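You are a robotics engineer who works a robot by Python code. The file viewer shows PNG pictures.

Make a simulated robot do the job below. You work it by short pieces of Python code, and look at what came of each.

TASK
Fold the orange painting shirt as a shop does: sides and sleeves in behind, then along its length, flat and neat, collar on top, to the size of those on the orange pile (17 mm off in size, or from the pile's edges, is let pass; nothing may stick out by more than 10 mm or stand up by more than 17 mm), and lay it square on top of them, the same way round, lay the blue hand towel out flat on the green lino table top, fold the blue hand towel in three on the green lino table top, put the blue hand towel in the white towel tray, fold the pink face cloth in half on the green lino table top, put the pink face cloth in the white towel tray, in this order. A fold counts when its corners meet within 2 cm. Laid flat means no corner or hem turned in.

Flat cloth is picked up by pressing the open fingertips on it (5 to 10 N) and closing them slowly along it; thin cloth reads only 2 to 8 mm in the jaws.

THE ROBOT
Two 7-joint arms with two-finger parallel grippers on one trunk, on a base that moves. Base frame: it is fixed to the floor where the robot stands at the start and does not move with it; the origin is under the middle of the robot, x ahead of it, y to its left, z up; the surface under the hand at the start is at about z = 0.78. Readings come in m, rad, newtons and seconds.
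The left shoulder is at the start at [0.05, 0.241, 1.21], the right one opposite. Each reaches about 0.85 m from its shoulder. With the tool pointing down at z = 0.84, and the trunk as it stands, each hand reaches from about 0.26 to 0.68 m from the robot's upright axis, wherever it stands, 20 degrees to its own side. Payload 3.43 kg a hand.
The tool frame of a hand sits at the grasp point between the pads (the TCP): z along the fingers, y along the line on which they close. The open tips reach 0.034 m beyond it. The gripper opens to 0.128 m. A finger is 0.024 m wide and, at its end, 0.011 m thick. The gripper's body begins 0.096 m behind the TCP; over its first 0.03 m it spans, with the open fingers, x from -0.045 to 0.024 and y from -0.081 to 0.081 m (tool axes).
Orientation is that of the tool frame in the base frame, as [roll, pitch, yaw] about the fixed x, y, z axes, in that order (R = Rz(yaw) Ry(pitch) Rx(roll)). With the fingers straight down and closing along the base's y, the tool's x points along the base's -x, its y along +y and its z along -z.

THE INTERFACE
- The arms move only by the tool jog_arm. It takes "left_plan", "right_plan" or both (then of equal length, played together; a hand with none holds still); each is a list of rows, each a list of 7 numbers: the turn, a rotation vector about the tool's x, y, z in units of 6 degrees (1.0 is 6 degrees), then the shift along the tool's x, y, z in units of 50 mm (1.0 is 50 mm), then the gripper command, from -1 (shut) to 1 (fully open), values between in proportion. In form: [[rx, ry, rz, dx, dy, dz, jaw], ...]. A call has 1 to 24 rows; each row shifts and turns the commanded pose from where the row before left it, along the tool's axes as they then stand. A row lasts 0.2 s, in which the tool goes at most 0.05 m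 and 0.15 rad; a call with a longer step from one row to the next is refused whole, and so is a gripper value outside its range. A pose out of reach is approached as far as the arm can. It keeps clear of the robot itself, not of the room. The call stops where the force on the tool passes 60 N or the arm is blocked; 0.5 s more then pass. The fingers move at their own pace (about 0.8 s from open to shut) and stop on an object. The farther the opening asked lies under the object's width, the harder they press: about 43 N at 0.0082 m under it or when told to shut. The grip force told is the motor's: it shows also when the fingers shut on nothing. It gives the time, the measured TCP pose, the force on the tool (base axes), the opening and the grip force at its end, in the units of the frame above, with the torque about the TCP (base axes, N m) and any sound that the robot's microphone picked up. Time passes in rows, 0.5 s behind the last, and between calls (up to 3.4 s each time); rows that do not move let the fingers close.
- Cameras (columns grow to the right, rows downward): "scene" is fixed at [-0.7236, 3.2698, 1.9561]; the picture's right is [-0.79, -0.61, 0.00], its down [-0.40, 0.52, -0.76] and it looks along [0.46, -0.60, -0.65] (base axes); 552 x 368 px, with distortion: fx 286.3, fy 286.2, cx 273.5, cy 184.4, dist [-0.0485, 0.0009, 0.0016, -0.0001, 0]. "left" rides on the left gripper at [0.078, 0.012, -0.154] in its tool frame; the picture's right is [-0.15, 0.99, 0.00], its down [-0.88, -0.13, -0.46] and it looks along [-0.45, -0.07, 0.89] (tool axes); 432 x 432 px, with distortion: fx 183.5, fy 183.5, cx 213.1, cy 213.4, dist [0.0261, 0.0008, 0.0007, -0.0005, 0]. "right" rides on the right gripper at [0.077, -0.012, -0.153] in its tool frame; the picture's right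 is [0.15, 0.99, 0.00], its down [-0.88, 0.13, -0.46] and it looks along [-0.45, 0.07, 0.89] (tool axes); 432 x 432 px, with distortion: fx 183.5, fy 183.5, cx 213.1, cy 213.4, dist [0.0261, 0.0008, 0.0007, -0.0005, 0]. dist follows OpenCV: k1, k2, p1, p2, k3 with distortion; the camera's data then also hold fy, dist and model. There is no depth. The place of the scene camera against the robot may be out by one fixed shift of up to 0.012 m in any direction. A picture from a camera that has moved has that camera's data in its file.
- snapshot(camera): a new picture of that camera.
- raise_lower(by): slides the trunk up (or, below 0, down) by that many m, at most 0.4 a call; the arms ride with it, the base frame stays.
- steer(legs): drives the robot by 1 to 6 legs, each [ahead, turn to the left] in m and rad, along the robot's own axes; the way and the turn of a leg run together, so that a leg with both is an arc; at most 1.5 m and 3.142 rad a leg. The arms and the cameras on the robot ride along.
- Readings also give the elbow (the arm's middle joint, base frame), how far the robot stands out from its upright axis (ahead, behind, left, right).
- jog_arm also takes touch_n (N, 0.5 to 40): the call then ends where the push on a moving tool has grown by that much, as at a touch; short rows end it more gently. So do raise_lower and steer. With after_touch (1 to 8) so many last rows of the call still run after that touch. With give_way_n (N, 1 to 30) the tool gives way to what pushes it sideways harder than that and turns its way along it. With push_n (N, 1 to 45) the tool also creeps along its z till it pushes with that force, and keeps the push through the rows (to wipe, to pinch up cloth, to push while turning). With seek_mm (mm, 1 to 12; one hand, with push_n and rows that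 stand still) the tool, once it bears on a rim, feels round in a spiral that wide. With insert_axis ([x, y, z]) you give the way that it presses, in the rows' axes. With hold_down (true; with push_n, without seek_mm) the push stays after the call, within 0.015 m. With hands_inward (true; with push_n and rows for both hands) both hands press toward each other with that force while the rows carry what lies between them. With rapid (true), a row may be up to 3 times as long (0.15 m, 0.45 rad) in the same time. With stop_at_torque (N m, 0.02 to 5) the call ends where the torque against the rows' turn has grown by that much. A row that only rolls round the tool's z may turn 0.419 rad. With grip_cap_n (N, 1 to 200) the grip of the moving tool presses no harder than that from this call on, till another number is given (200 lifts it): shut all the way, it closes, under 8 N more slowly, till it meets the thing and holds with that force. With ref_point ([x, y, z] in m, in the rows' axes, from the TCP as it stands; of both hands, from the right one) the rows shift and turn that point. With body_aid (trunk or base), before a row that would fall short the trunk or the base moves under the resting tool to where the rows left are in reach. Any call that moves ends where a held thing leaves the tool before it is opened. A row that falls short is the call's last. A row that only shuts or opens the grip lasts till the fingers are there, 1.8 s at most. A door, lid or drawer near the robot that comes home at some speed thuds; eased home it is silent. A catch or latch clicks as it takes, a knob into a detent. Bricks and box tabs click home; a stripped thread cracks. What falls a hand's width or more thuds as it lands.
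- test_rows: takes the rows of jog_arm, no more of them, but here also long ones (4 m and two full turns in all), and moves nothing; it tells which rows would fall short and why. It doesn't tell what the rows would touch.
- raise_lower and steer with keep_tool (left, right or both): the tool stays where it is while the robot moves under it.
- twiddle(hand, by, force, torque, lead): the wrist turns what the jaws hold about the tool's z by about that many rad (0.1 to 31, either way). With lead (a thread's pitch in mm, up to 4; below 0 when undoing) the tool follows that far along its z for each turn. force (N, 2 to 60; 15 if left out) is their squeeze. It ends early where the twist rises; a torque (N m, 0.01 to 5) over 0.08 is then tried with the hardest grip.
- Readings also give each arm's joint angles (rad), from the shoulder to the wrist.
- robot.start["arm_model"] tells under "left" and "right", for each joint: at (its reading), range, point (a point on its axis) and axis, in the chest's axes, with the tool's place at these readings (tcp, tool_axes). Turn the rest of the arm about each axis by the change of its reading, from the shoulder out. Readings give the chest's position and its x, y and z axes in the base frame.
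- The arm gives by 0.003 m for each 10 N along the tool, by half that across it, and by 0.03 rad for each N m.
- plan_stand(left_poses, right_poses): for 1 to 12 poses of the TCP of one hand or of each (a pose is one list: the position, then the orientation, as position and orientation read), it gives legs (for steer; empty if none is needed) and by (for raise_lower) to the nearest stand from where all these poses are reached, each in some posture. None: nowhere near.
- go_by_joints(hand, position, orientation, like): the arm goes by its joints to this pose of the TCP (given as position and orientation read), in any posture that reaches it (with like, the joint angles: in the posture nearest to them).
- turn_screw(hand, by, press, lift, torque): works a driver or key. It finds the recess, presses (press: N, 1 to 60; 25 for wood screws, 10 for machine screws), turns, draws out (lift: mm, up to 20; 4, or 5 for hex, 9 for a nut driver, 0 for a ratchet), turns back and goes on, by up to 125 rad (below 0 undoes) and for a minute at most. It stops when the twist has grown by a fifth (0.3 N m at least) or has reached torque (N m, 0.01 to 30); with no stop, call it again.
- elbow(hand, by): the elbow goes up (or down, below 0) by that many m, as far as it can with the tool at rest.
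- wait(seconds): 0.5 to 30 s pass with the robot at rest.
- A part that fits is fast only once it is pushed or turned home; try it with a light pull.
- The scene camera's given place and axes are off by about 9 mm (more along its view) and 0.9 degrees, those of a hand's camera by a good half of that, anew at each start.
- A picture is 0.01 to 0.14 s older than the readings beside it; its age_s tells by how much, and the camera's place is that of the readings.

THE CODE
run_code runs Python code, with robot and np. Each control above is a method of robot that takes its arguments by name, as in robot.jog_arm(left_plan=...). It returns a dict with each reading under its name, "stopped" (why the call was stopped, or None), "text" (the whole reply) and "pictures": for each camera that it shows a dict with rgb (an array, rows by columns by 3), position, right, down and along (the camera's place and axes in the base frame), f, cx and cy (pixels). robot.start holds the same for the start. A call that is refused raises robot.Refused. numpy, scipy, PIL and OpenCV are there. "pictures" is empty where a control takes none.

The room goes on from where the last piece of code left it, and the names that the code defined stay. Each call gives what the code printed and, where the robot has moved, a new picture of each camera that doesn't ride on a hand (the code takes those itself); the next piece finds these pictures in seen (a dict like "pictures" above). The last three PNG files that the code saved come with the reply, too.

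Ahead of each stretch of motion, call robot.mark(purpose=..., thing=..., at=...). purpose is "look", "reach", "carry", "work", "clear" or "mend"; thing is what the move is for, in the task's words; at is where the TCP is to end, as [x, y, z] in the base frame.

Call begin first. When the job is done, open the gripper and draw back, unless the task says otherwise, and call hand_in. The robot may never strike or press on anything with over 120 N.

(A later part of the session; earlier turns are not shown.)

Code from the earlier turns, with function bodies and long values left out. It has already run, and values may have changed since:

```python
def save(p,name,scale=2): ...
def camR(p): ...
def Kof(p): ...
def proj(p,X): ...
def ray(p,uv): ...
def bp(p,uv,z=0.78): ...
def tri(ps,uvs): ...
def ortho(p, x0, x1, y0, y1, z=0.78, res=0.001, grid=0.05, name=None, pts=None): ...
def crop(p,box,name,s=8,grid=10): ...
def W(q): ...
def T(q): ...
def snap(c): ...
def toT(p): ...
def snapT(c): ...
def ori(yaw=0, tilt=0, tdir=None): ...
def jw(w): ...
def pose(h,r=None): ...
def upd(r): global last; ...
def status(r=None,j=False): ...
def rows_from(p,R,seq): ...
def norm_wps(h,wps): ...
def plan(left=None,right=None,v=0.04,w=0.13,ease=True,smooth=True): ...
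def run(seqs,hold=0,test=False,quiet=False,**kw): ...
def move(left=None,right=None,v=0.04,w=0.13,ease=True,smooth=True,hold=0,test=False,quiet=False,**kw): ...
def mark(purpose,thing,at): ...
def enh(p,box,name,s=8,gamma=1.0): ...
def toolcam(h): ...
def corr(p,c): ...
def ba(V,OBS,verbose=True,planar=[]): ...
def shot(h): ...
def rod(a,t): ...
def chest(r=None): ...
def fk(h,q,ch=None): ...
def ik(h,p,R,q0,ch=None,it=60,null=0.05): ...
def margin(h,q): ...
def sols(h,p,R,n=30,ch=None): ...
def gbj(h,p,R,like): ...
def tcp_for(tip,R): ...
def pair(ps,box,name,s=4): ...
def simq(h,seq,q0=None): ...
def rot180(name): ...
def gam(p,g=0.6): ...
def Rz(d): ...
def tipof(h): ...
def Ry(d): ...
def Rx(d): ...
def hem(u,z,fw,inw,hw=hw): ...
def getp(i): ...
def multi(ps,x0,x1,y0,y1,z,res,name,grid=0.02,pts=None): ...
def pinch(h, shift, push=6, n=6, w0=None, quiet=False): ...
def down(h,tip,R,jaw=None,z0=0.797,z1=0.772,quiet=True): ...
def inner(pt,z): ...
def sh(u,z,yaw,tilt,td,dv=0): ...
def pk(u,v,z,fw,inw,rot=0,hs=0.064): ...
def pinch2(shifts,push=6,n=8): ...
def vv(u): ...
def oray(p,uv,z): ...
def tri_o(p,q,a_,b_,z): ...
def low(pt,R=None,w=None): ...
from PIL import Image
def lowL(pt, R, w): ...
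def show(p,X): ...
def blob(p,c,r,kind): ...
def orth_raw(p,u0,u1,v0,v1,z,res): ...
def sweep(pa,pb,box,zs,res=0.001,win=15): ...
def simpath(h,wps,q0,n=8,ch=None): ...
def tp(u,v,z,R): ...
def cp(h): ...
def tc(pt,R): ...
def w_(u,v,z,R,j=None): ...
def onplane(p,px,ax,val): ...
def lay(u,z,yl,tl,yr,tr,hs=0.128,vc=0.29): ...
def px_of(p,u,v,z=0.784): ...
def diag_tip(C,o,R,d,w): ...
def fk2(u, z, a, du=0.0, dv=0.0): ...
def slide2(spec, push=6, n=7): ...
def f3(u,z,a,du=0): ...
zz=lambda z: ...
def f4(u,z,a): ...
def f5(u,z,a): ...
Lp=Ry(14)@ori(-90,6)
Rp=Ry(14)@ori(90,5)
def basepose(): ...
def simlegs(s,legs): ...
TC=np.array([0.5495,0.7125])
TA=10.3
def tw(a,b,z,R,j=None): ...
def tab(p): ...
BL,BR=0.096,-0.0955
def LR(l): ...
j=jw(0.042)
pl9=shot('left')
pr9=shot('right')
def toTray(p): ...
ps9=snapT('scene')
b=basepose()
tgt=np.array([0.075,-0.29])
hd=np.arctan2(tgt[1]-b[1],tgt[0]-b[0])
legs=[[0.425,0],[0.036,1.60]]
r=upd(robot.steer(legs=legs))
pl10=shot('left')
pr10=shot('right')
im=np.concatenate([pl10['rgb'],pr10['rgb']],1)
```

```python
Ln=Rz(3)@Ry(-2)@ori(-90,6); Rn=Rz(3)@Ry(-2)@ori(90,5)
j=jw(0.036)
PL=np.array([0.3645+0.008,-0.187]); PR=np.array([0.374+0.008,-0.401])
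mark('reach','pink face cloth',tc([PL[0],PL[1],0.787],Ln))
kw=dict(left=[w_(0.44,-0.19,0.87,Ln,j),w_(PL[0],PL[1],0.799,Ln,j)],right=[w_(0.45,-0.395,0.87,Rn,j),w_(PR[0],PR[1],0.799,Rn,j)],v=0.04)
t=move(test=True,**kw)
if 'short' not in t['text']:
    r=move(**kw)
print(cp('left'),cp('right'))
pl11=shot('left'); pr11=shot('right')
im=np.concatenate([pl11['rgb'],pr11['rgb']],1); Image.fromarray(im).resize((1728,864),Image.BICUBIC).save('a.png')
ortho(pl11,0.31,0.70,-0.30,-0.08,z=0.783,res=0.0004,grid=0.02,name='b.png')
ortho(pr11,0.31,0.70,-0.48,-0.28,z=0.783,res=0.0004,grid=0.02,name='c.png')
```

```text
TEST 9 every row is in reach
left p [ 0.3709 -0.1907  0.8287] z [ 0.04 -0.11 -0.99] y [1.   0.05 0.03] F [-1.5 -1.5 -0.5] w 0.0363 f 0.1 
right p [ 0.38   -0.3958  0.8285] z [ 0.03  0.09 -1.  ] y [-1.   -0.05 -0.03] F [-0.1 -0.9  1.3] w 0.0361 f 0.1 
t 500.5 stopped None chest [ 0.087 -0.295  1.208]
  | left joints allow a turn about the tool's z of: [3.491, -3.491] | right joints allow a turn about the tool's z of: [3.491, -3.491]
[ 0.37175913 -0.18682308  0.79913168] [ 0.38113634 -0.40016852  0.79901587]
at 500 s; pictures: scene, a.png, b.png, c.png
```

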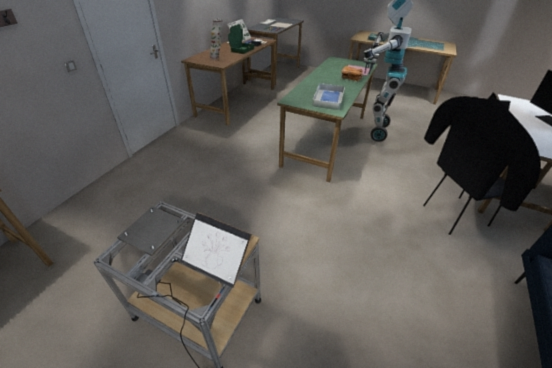

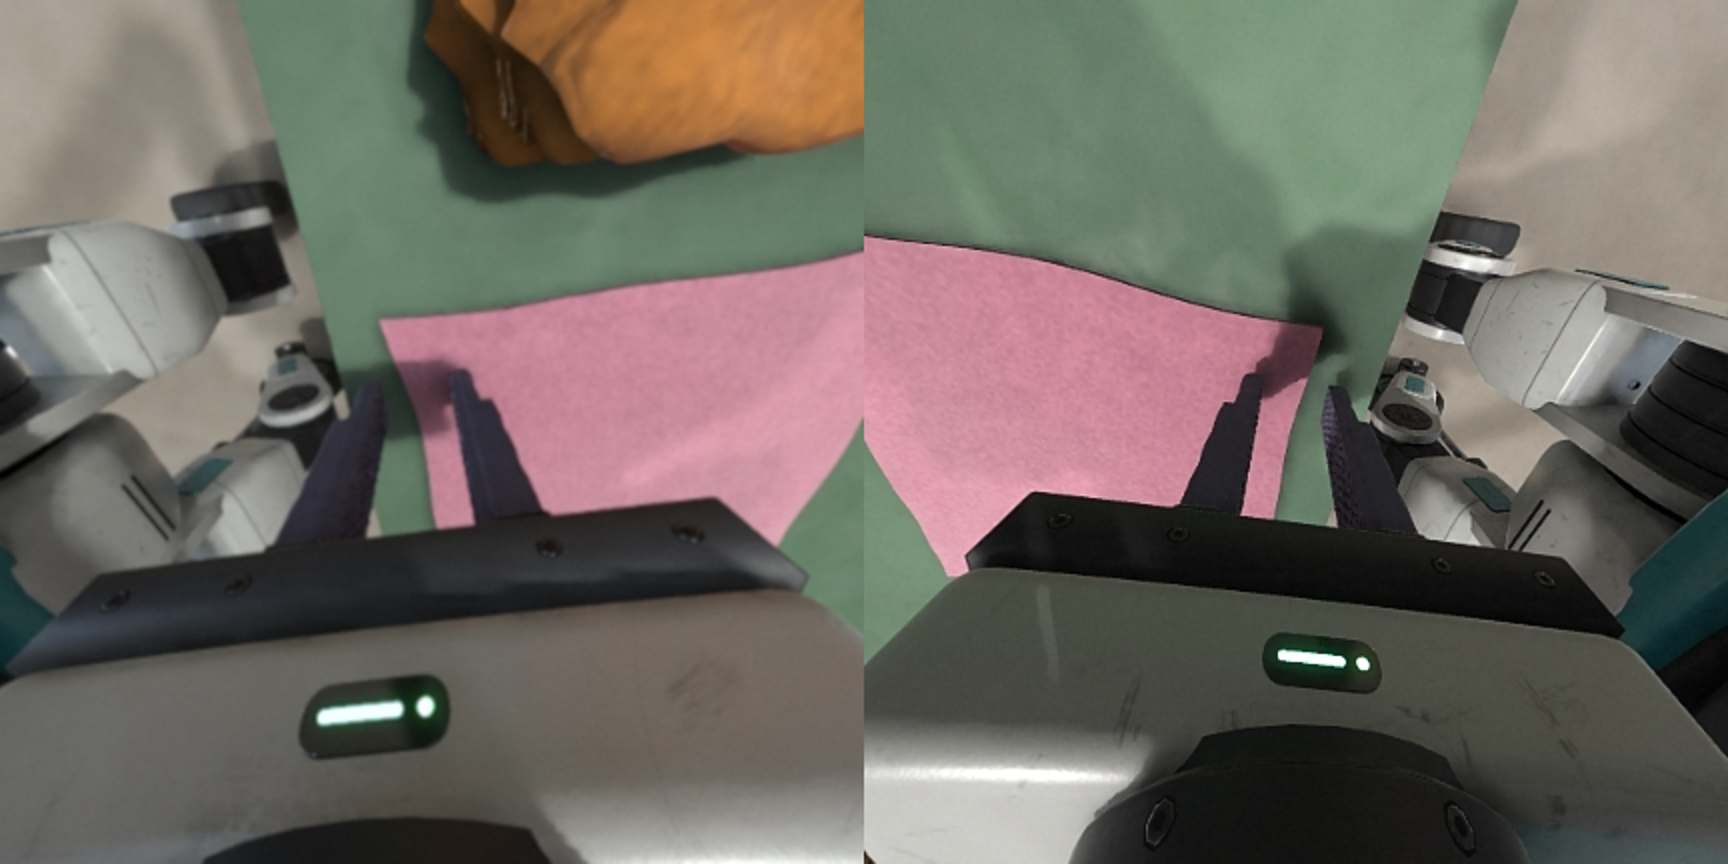

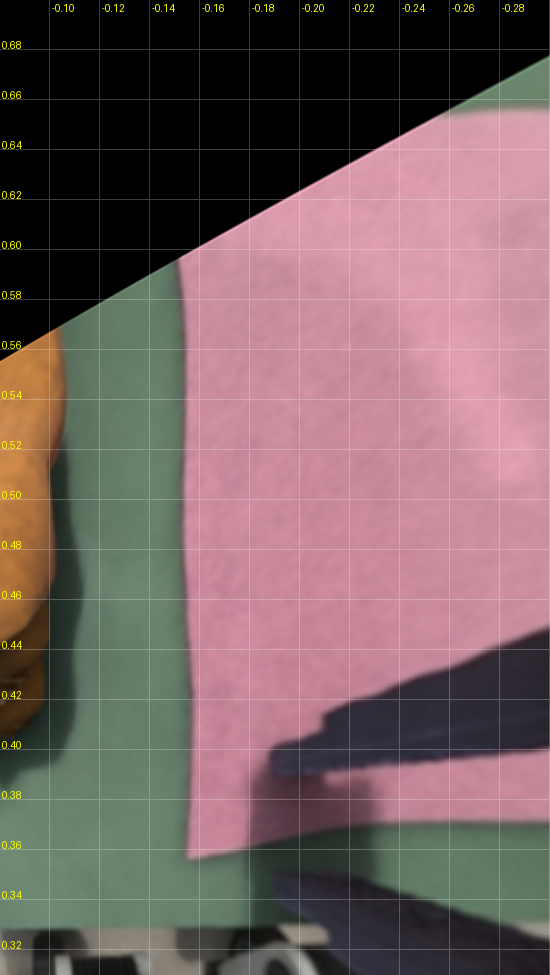

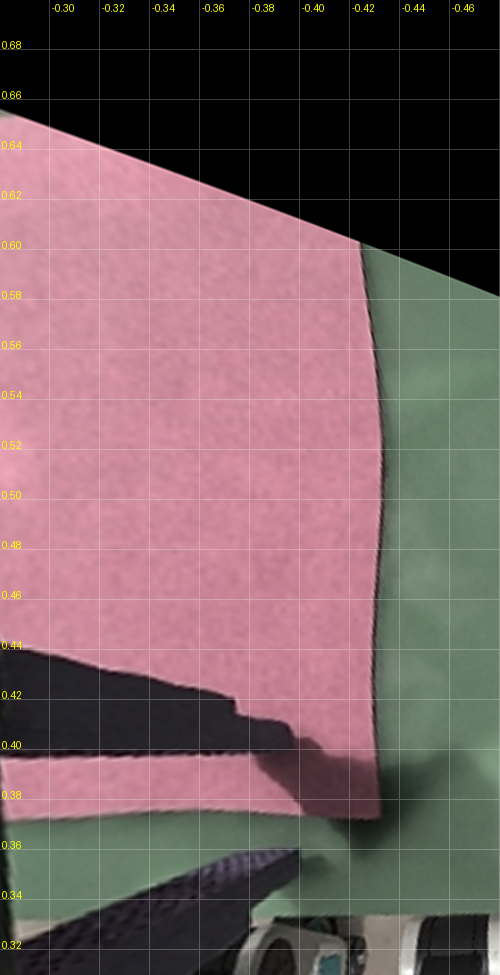

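```python
r=move(left=[w_(PL[0],PL[1],0.780,Ln)],right=[w_(PR[0],PR[1],0.780,Rn)],v=0.004,touch_n=5)
print(cp('left'),cp('right'))
r=pinch2({'left':[0.0165,0.001,0],'right':[0.0165,0.001,0]},push=6,n=8)
print(cp('left'),cp('right'))
pl12=shot('left'); pr12=shot('right')
im=np.concatenate([pl12['rgb'][110:260,140:320],pr12['rgb'][110:260,110:290]],1); Image.fromarray(im).resize((1800,750),Image.BICUBIC).save('a.png')
```

```text
left p [ 0.3717 -0.1907  0.8177] z [ 0.04 -0.1  -0.99] y [1.   0.05 0.04] F [0.3 3.1 3.5] w 0.0363 f 0.1 
right p [ 0.3809 -0.3965  0.8178] z [ 0.03  0.09 -1.  ] y [-1.   -0.05 -0.03] F [-1.   2.2  2.5] w 0.0361 f 0.1 
t 502.1 stopped stopped in row 6 (left hand): the force on the tool changed by as much as was asked; the commanded pose now lies on the row's line, as far along as the tool got chest [ 0.087 -0.295  1.208]
  | left joints allow a turn about the tool's z of: [3.491, -3.665] | right joints allow a turn about the tool's z of: [3.665, -3.491] | stopped in row 6 (left hand): the force on the tool changed by as much as was asked; the commanded pose now lies on the row's line, as far along as the tool got
[ 0.37267613 -0.18676709  0.78814754] [ 0.38207678 -0.40092769  0.78831775]
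left p [ 0.3885 -0.1919  0.8179] z [ 0.04 -0.1  -0.99] y [1.   0.05 0.03] F [-0.5  2.9  6.9] w 0.0042 f 43.0 
right p [ 0.3964 -0.3945  0.818 ] z [ 0.03  0.09 -1.  ] y [-1.   -0.05 -0.04] F [-3.5  0.5  3.6] w 0.004 f 9.9 
t 504.8 stopped None chest [ 0.086 -0.295  1.208]
  | left joints allow a turn about the tool's z of: [3.491, -3.665] | right joints allow a turn about the tool's z of: [3.665, -3.316]
[ 0.38929126 -0.18783654  0.78835925] [ 0.39779787 -0.39873881  0.78850537]
at 505 s; pictures: scene, a.png
```

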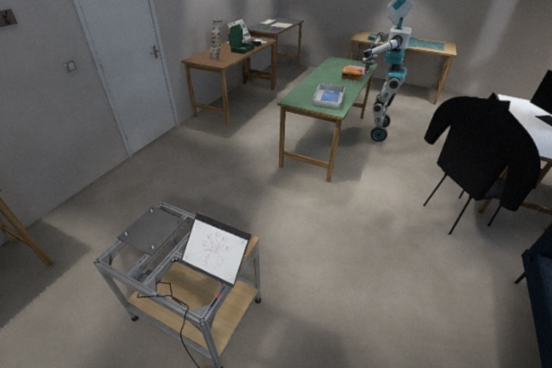

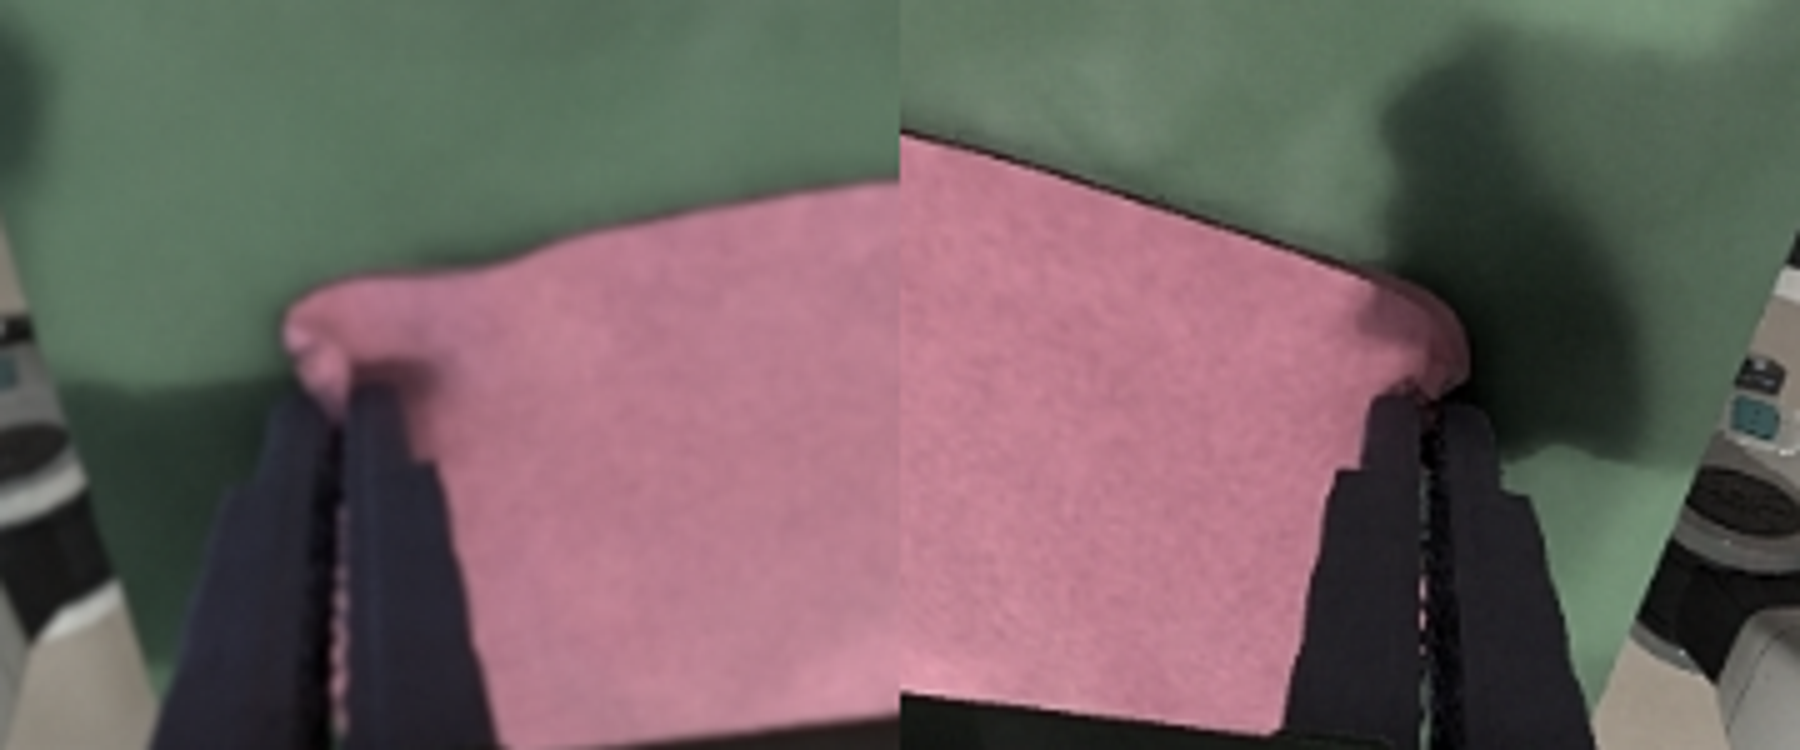

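```python
def LRp(l): return Rz(3)@Ry(l)@ori(-90,6), Rz(3)@Ry(l)@ori(90,5)
UF={'left':0.502,'right':0.512}; V0={'left':-0.188,'right':-0.3995}
def fp(h,du,dz,l,dv=0.0):
    f=(du+0.113)/0.226
    return w_(UF[h]+du,V0[h]+0.010*f+dv,0.783+dz,LRp(l)[0 if h=='left' else 1])
mark('work','pink face cloth',tc([0.615,-0.178,0.803],LRp(12)[0]))
pth=[(-0.108,0.026,-2),(-0.088,0.059,-1),(-0.048,0.093,1)]
kw={h:[fp(h,*x) for x in pth] for h in ('left','right')}
t=move(test=True,v=0.022,**kw)
if 'short' not in t['text']:
    r=move(v=0.022,**kw)
pl13=shot('left'); pr13=shot('right')
im=np.concatenate([pl13['rgb'][90:280,130:370],pr13['rgb'][90:280,60:300]],1); Image.fromarray(im).resize((1920,760),Image.BICUBIC).save('a.png')
ortho(pl13,0.38,0.70,-0.30,-0.08,z=0.783,res=0.0004,grid=0.02,name='b.png')
ortho(pr13,0.38,0.70,-0.48,-0.28,z=0.783,res=0.0004,grid=0.02,name='c.png')
```

```text
TEST 7 every row is in reach
left p [ 0.4552 -0.188   0.9035] z [-0.01 -0.11 -0.99] y [ 1.    0.05 -0.02] F [1.5 2.  0.3] w 0.0042 f 43.0 
right p [ 0.4655 -0.393   0.9022] z [-0.02  0.08 -1.  ] y [-1.   -0.05  0.02] F [-1.3  1.4 -3.7] w 0.0039 f 9.2 
t 506.7 stopped None chest [ 0.087 -0.295  1.208]
  | left joints allow a turn about the tool's z of: [2.793, -3.316] | right joints allow a turn about the tool's z of: [3.316, -2.793]
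at 507 s; pictures: scene, a.png, b.png, c.png
```

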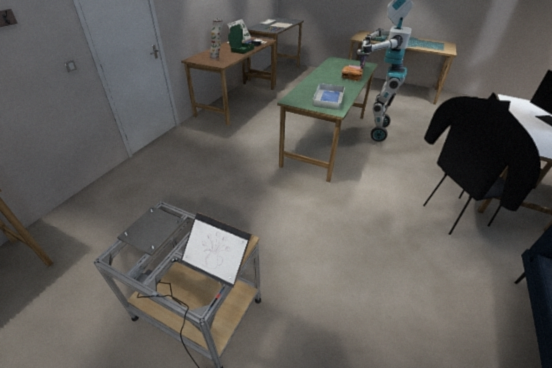

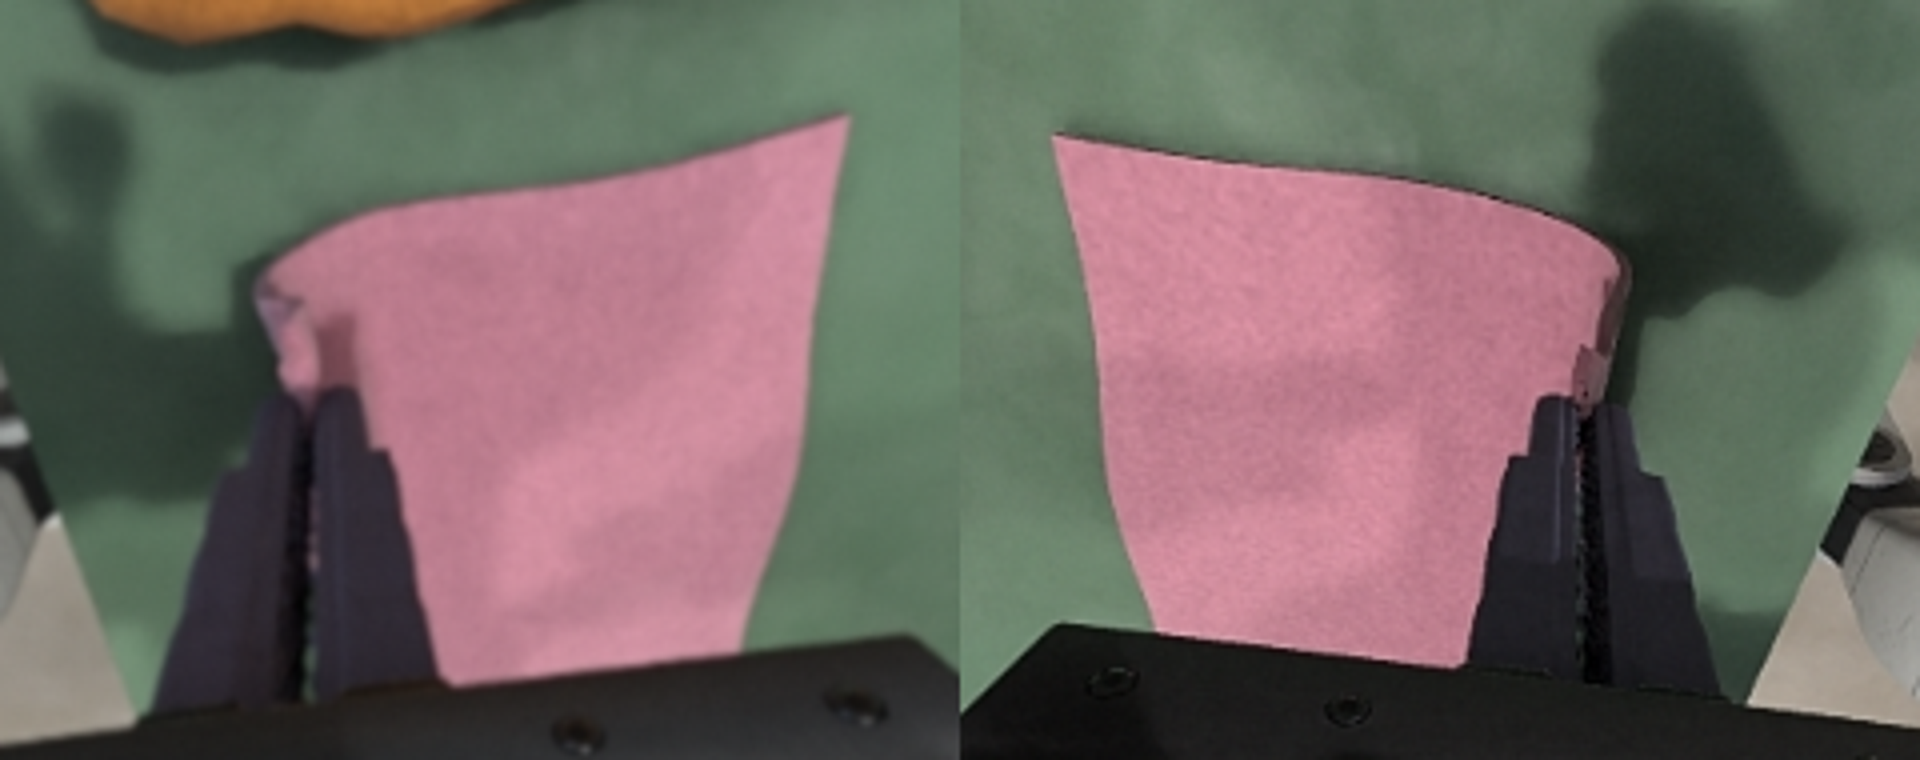

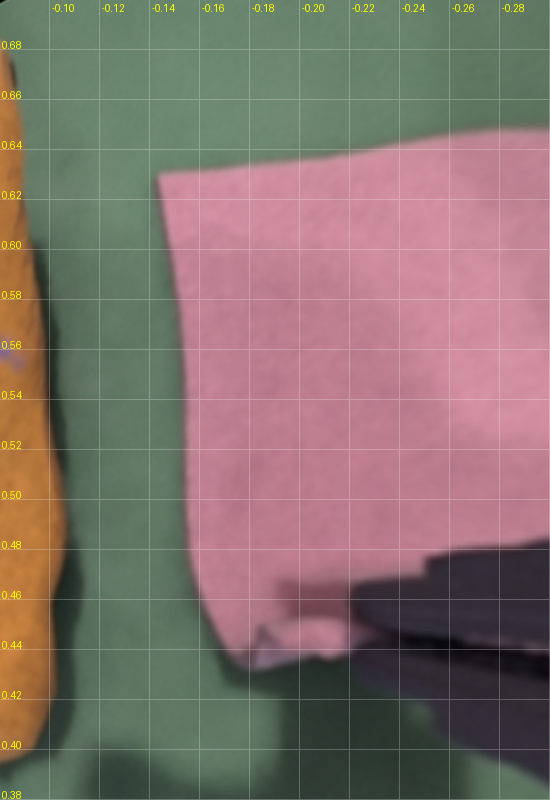

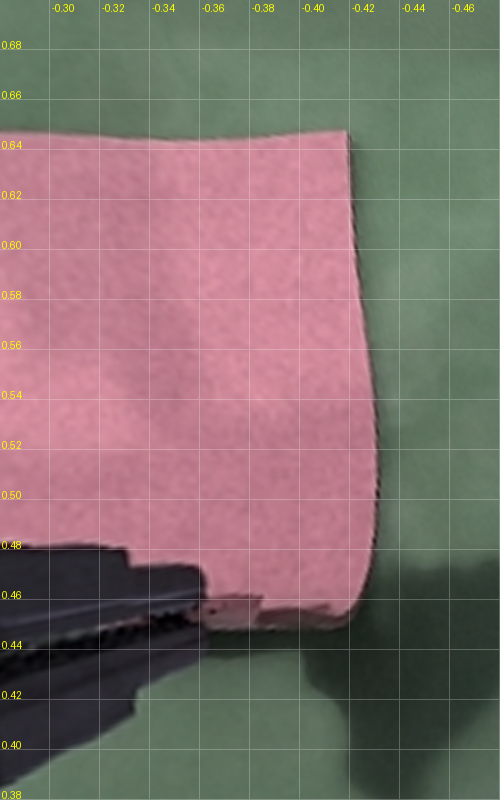

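```python
crop(pl13,(175,140,245,210),'b.png',s=12,grid=0); crop(pr13,(180,140,250,210),'c.png',s=12,grid=0)
UF={'left':0.493,'right':0.504}
pth=[(0.008,0.096,4),(0.058,0.073,8),(0.092,0.043,11)]
kw={h:[fp(h,*x) for x in pth] for h in ('left','right')}
t=move(test=True,v=0.02,**kw)
if 'short' not in t['text']:
    r=move(v=0.02,**kw)
print(cp('left'),cp('right'))
pl14=shot('left'); pr14=shot('right')
im=np.concatenate([pl14['rgb'][100:260,90:290],pr14['rgb'][100:260,140:340]],1); Image.fromarray(im).resize((2000,800),Image.BICUBIC).save('a.png')
o=[Image.open('b.png'),Image.open('c.png')]; im=Image.new('RGB',(1680,840)); im.paste(o[0],(0,0)); im.paste(o[1],(840,0)); im.save('d.png')
ortho(pl14,0.46,0.70,-0.28,-0.10,z=0.783,res=0.0003,grid=0.02,name='b.png')
ortho(pr14,0.46,0.70,-0.46,-0.28,z=0.783,res=0.0003,grid=0.02,name='c.png')
o=[Image.open('b.png'),Image.open('c.png')]; im=Image.new('RGB',(o[0].width+o[1].width,o[0].height)); im.paste(o[0],(0,0)); im.paste(o[1],(o[0].width,0)); im.save('e.png')
Image.open('a.png').save('f.png'); Image.open('d.png').save('g.png'); Image.open('e.png').save('h.png')
```

```text
TEST 9 every row is in reach
left p [ 0.59   -0.1813  0.8545] z [-0.18 -0.12 -0.98] y [ 0.98  0.05 -0.18] F [1.1 1.7 1. ] w 0.0042 f 42.2 
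right p [ 0.601  -0.3862  0.855 ] z [-0.2   0.07 -0.98] y [-0.98 -0.05  0.19] F [-2.6  0.3 -2. ] w 0.0036 f 8.6 
t 509.1 stopped None chest [ 0.087 -0.295  1.208]
  | left joints allow a turn about the tool's z of: [2.094, -3.665] | right joints allow a turn about the tool's z of: [3.665, -2.094]
[ 0.58433111 -0.17767572  0.82542667] [ 0.59551709 -0.39095515  0.82606595]
at 509 s; pictures: scene, f.png, g.png, h.png
```

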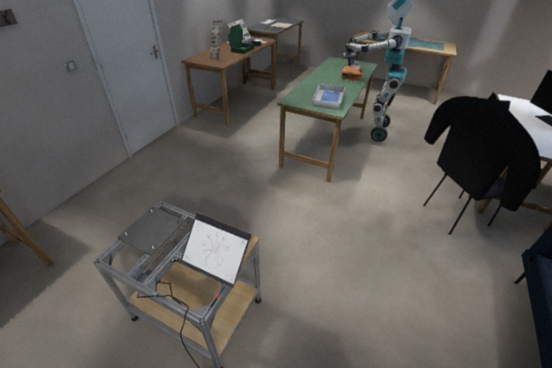

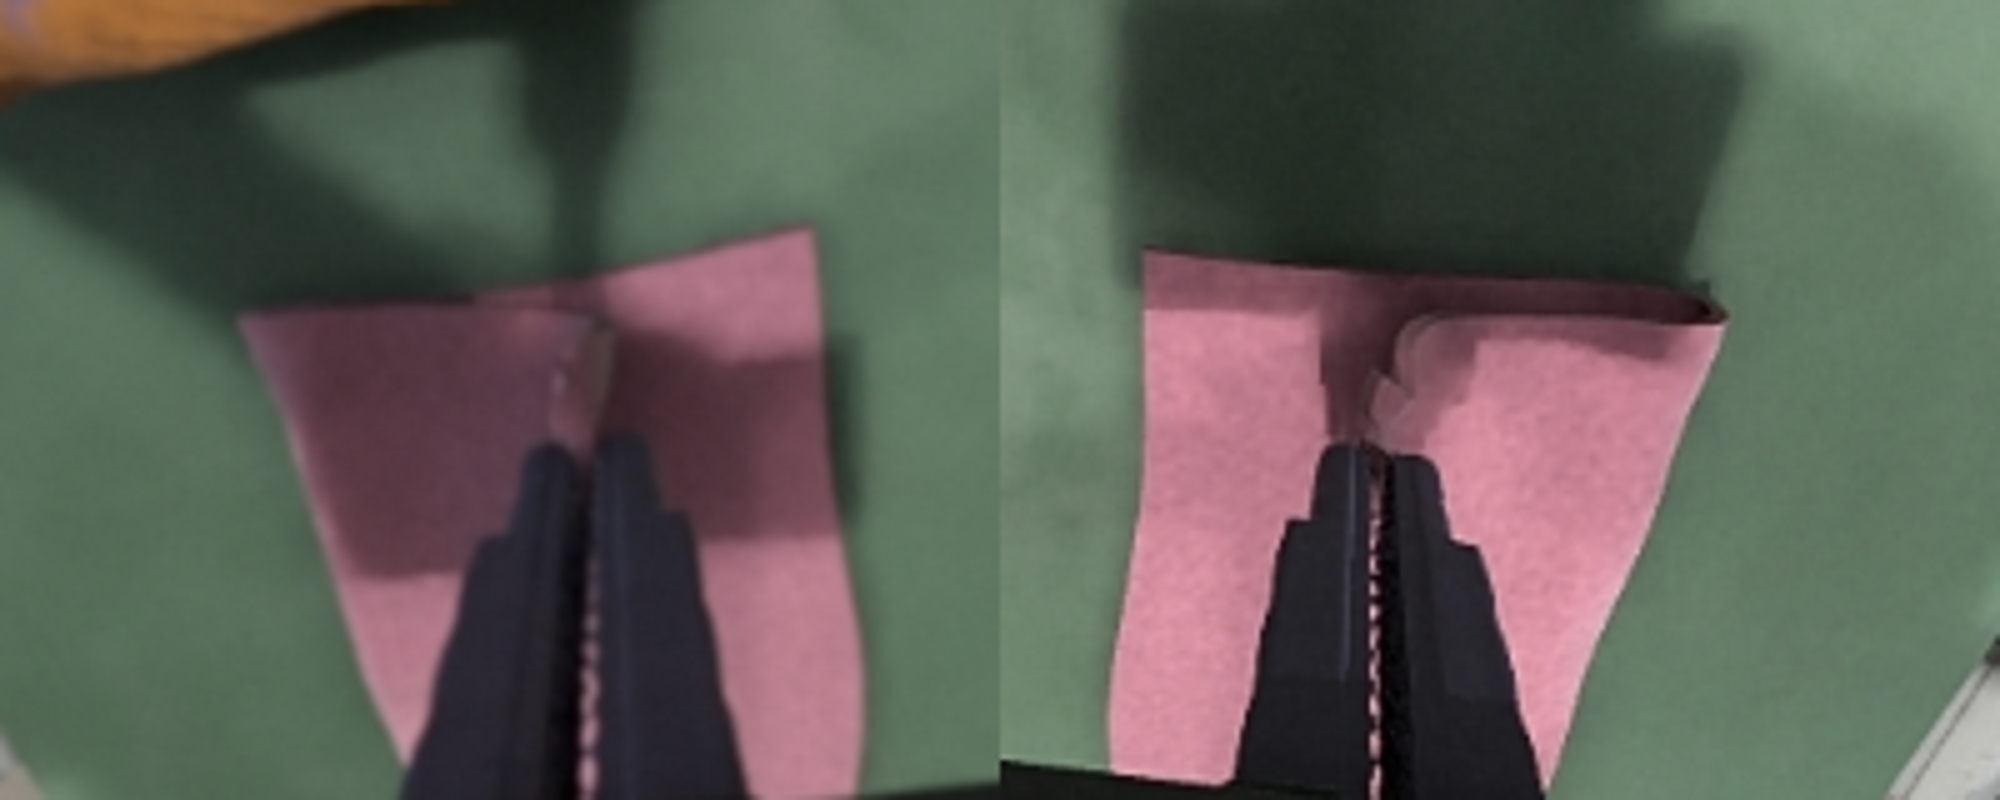

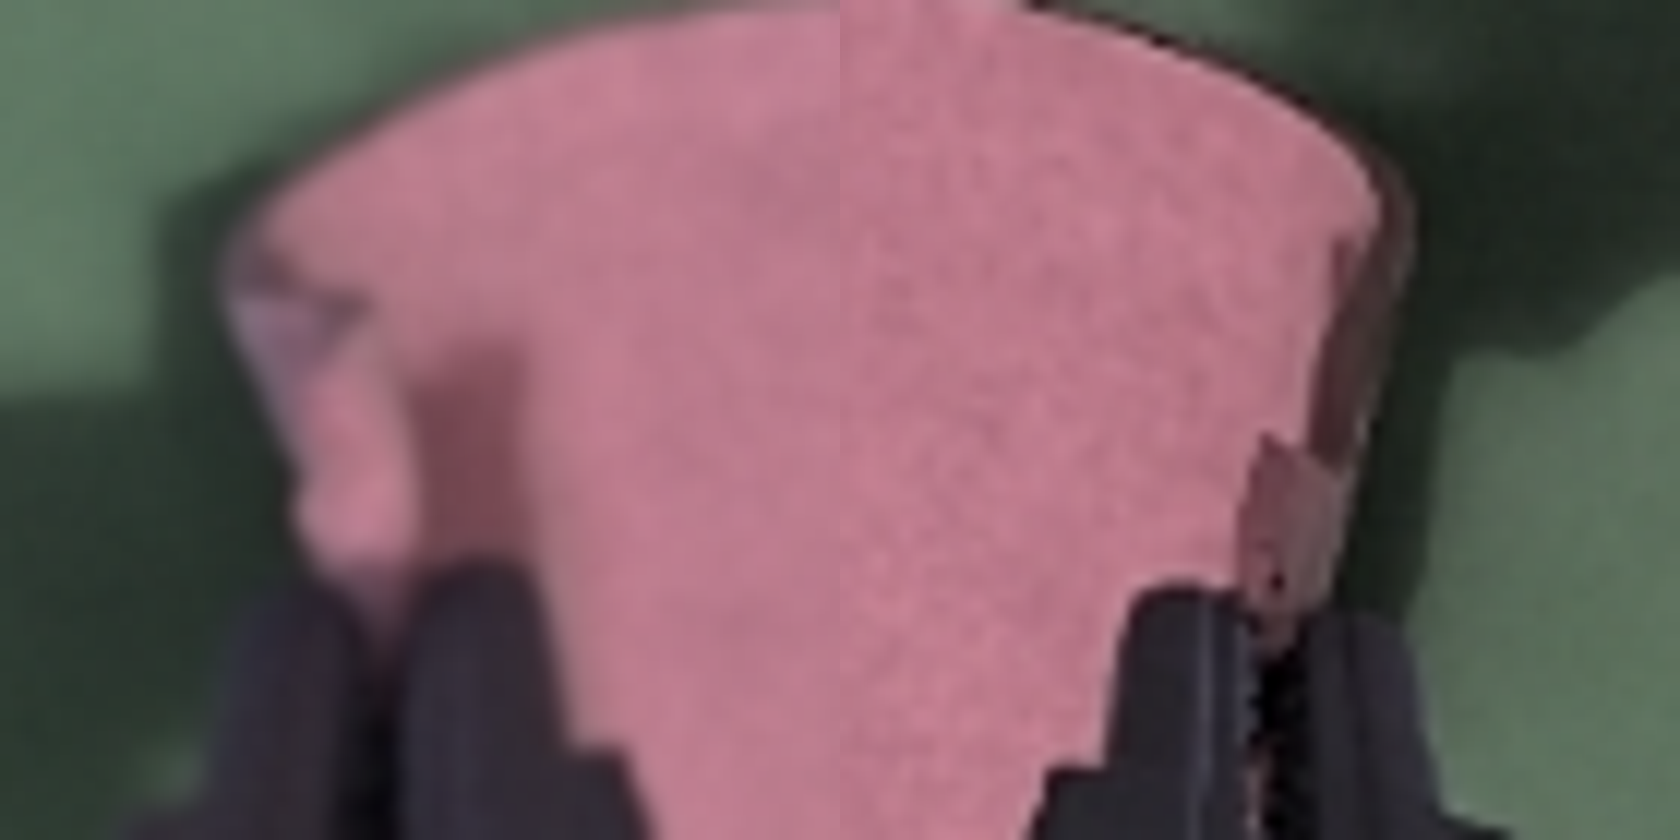

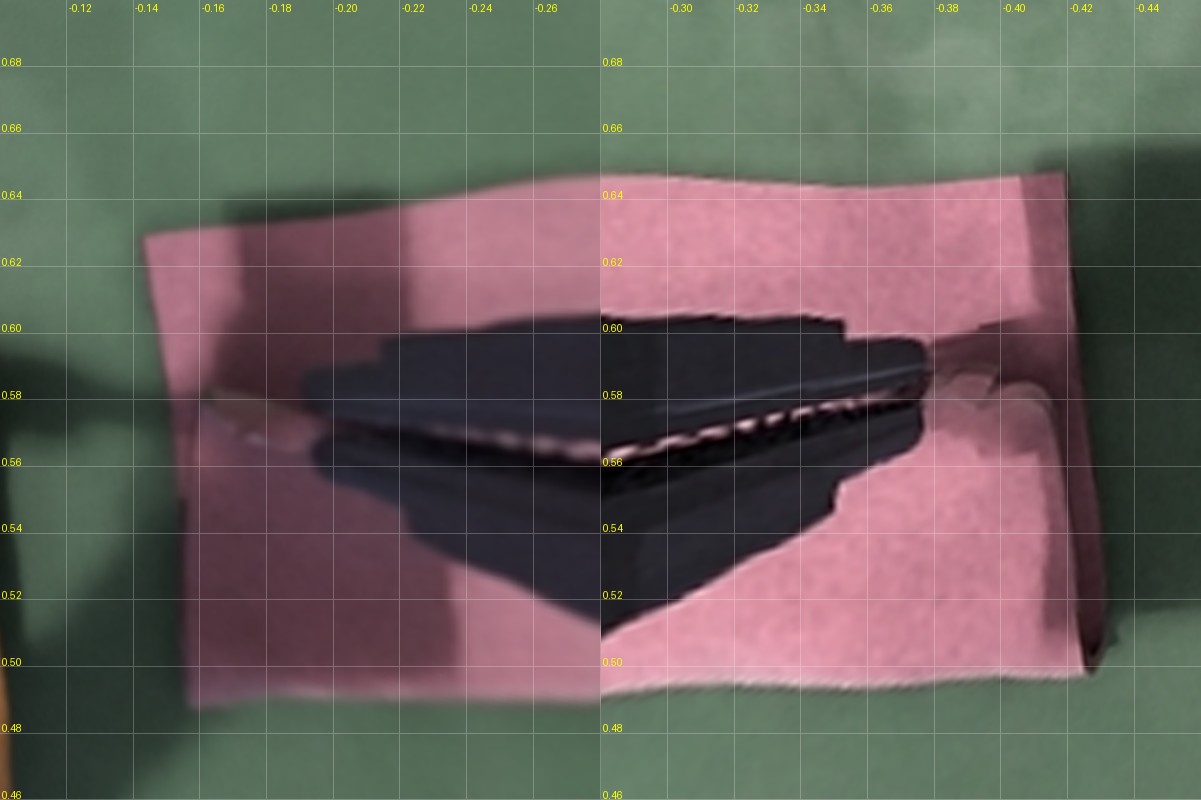

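```python
L12,R12=LRp(12)
kw=dict(left=[w_(0.593,-0.177,0.819,L12),w_(0.600,-0.177,0.804,L12)],right=[w_(0.617,-0.389,0.822,R12),w_(0.627,-0.388,0.804,R12)])
t=move(test=True,v=0.01,**kw)
if 'short' not in t['text']:
    r=move(v=0.01,**kw)
print(cp('left'),cp('right'))
def pinkview(pl_,pr_,z=0.787,u0=0.46,u1=0.70):
    im=np.concatenate([pl_['rgb'][100:260,90:290],pr_['rgb'][100:260,140:340]],1); Image.fromarray(im).resize((2000,800),Image.BICUBIC).save('a.png')
    ortho(pl_,u0,u1,-0.28,-0.10,z=z,res=0.0003,grid=0.02,name='t1.png')
    ortho(pr_,u0,u1,-0.46,-0.28,z=z,res=0.0003,grid=0.02,name='t2.png')
    o=[Image.open('t1.png'),Image.open('t2.png')]; im=Image.new('RGB',(o[0].width+o[1].width,o[0].height)); im.paste(o[0],(0,0)); im.paste(o[1],(o[0].width,0)); im.save('b.png')
    import os; os.remove('t1.png'); os.remove('t2.png')
pl15=shot('left'); pr15=shot('right'); pinkview(pl15,pr15)
```

```text
TEST 6 every row is in reach
left p [ 0.6064 -0.1815  0.8328] z [-0.2  -0.11 -0.97] y [ 0.98  0.05 -0.21] F [-0.9  4.1  0.9] w 0.0042 f 43.3 
right p [ 0.6335 -0.3837  0.833 ] z [-0.21  0.08 -0.97] y [-0.98 -0.04  0.21] F [-3.3  1.4 -2. ] w 0.0036 f 8.9 
t 510.7 stopped None chest [ 0.087 -0.295  1.208]
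  | left joints allow a turn about the tool's z of: [2.094, -3.84] | right joints allow a turn about the tool's z of: [3.84, -1.92]
[ 0.59997893 -0.17776425  0.80389981] [ 0.62756635 -0.38829454  0.80412473]
at 511 s; pictures: scene, a.png, b.png
```

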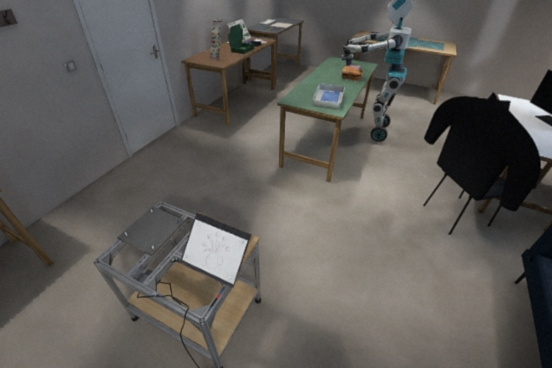

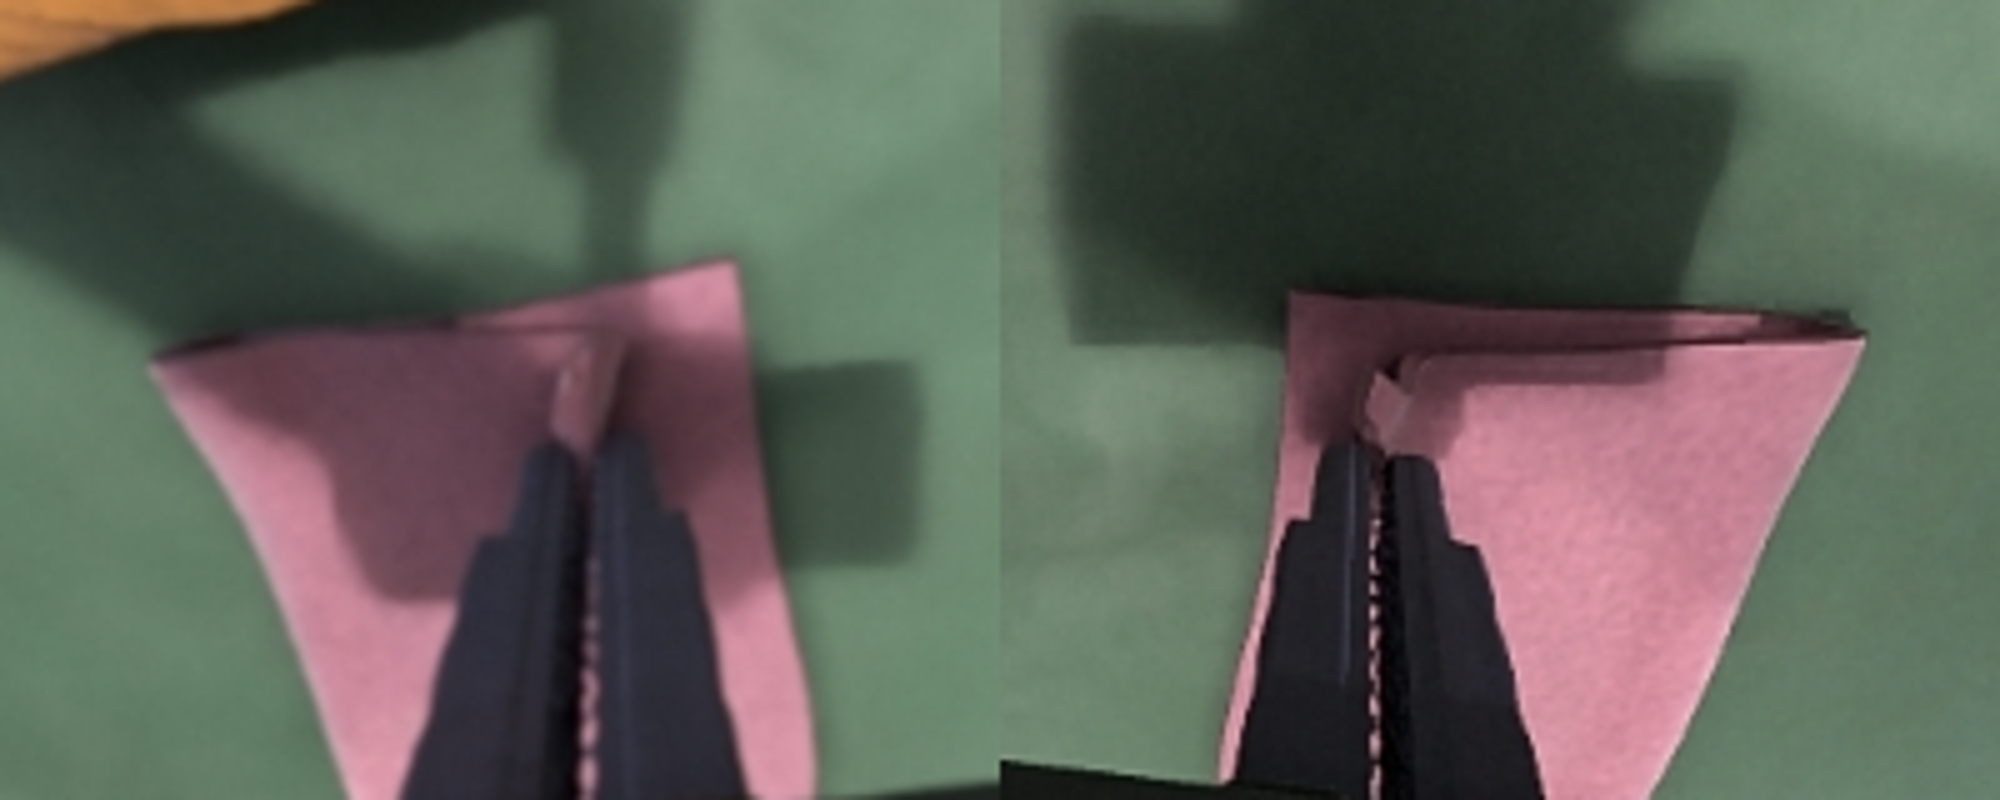

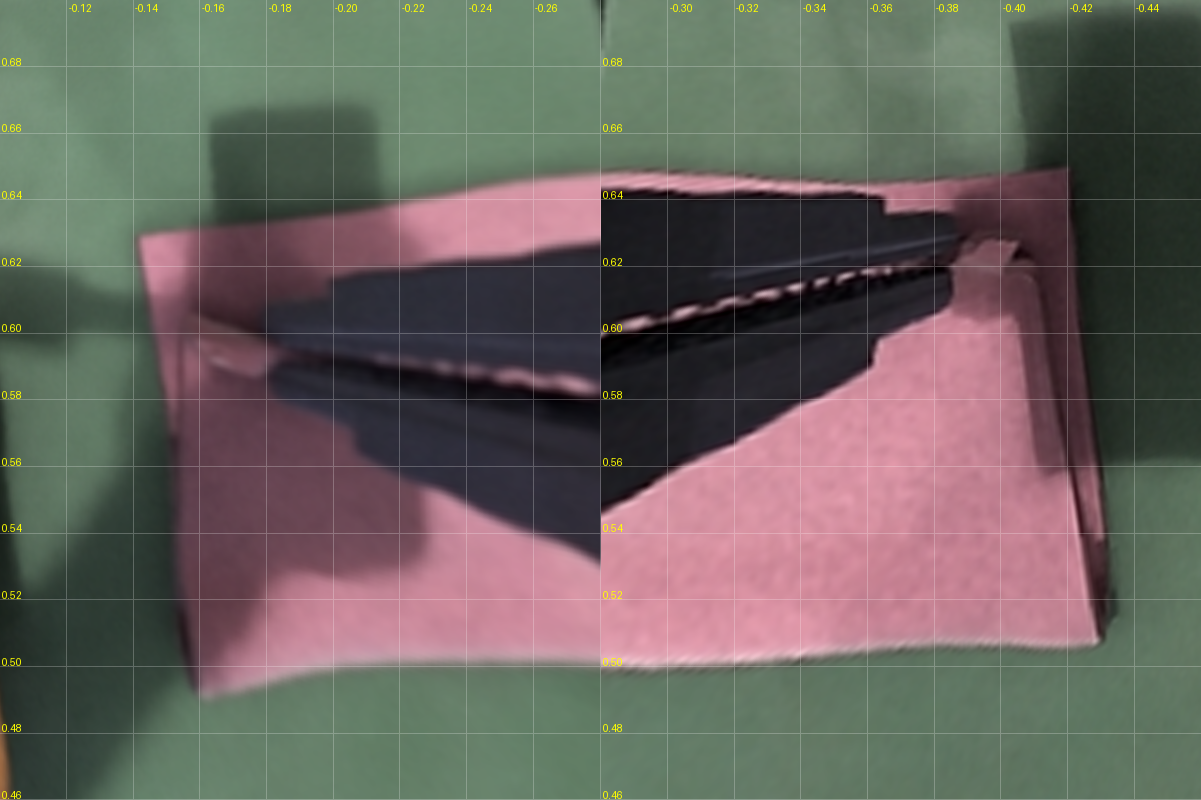

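```python
r=move(left=[w_(0.600,-0.176,0.803,L12)],right=[w_(0.632,-0.390,0.803,R12)],v=0.004,quiet=True)
mark('clear','pink face cloth',tc([0.625,-0.185,0.86],L12))
j=jw(0.040)
r=move(left=[w_(0.614,-0.176,0.804,L12,j)],right=[w_(0.646,-0.390,0.804,R12,j)],v=0.005,hold=1,ease=False,quiet=True)
r=move(left=[w_(0.622,-0.177,0.825,L12,j),w_(0.626,-0.185,0.86,LRp(8)[0],j)],right=[w_(0.652,-0.389,0.825,R12,j),w_(0.642,-0.380,0.86,LRp(8)[1],j)],v=0.016)
pl16=shot('left'); pr16=shot('right'); pinkview(pl16,pr16)
```

```text
left p [ 0.6301 -0.1883  0.8899] z [-0.13 -0.11 -0.98] y [ 0.99  0.05 -0.14] F [ 1.1  3.  -0.7] w 0.0402 f 0.1 
right p [ 0.6456 -0.3758  0.8898] z [-0.14  0.08 -0.99] y [-0.99 -0.05  0.14] F [-2.1  1.  -1.7] w 0.0396 f 0.0 
t 514.1 stopped None chest [ 0.087 -0.295  1.208]
  | left joints allow a turn about the tool's z of: [2.094, -3.84] | right joints allow a turn about the tool's z of: [3.84, -2.094]
at 514 s; pictures: scene, a.png, b.png
```

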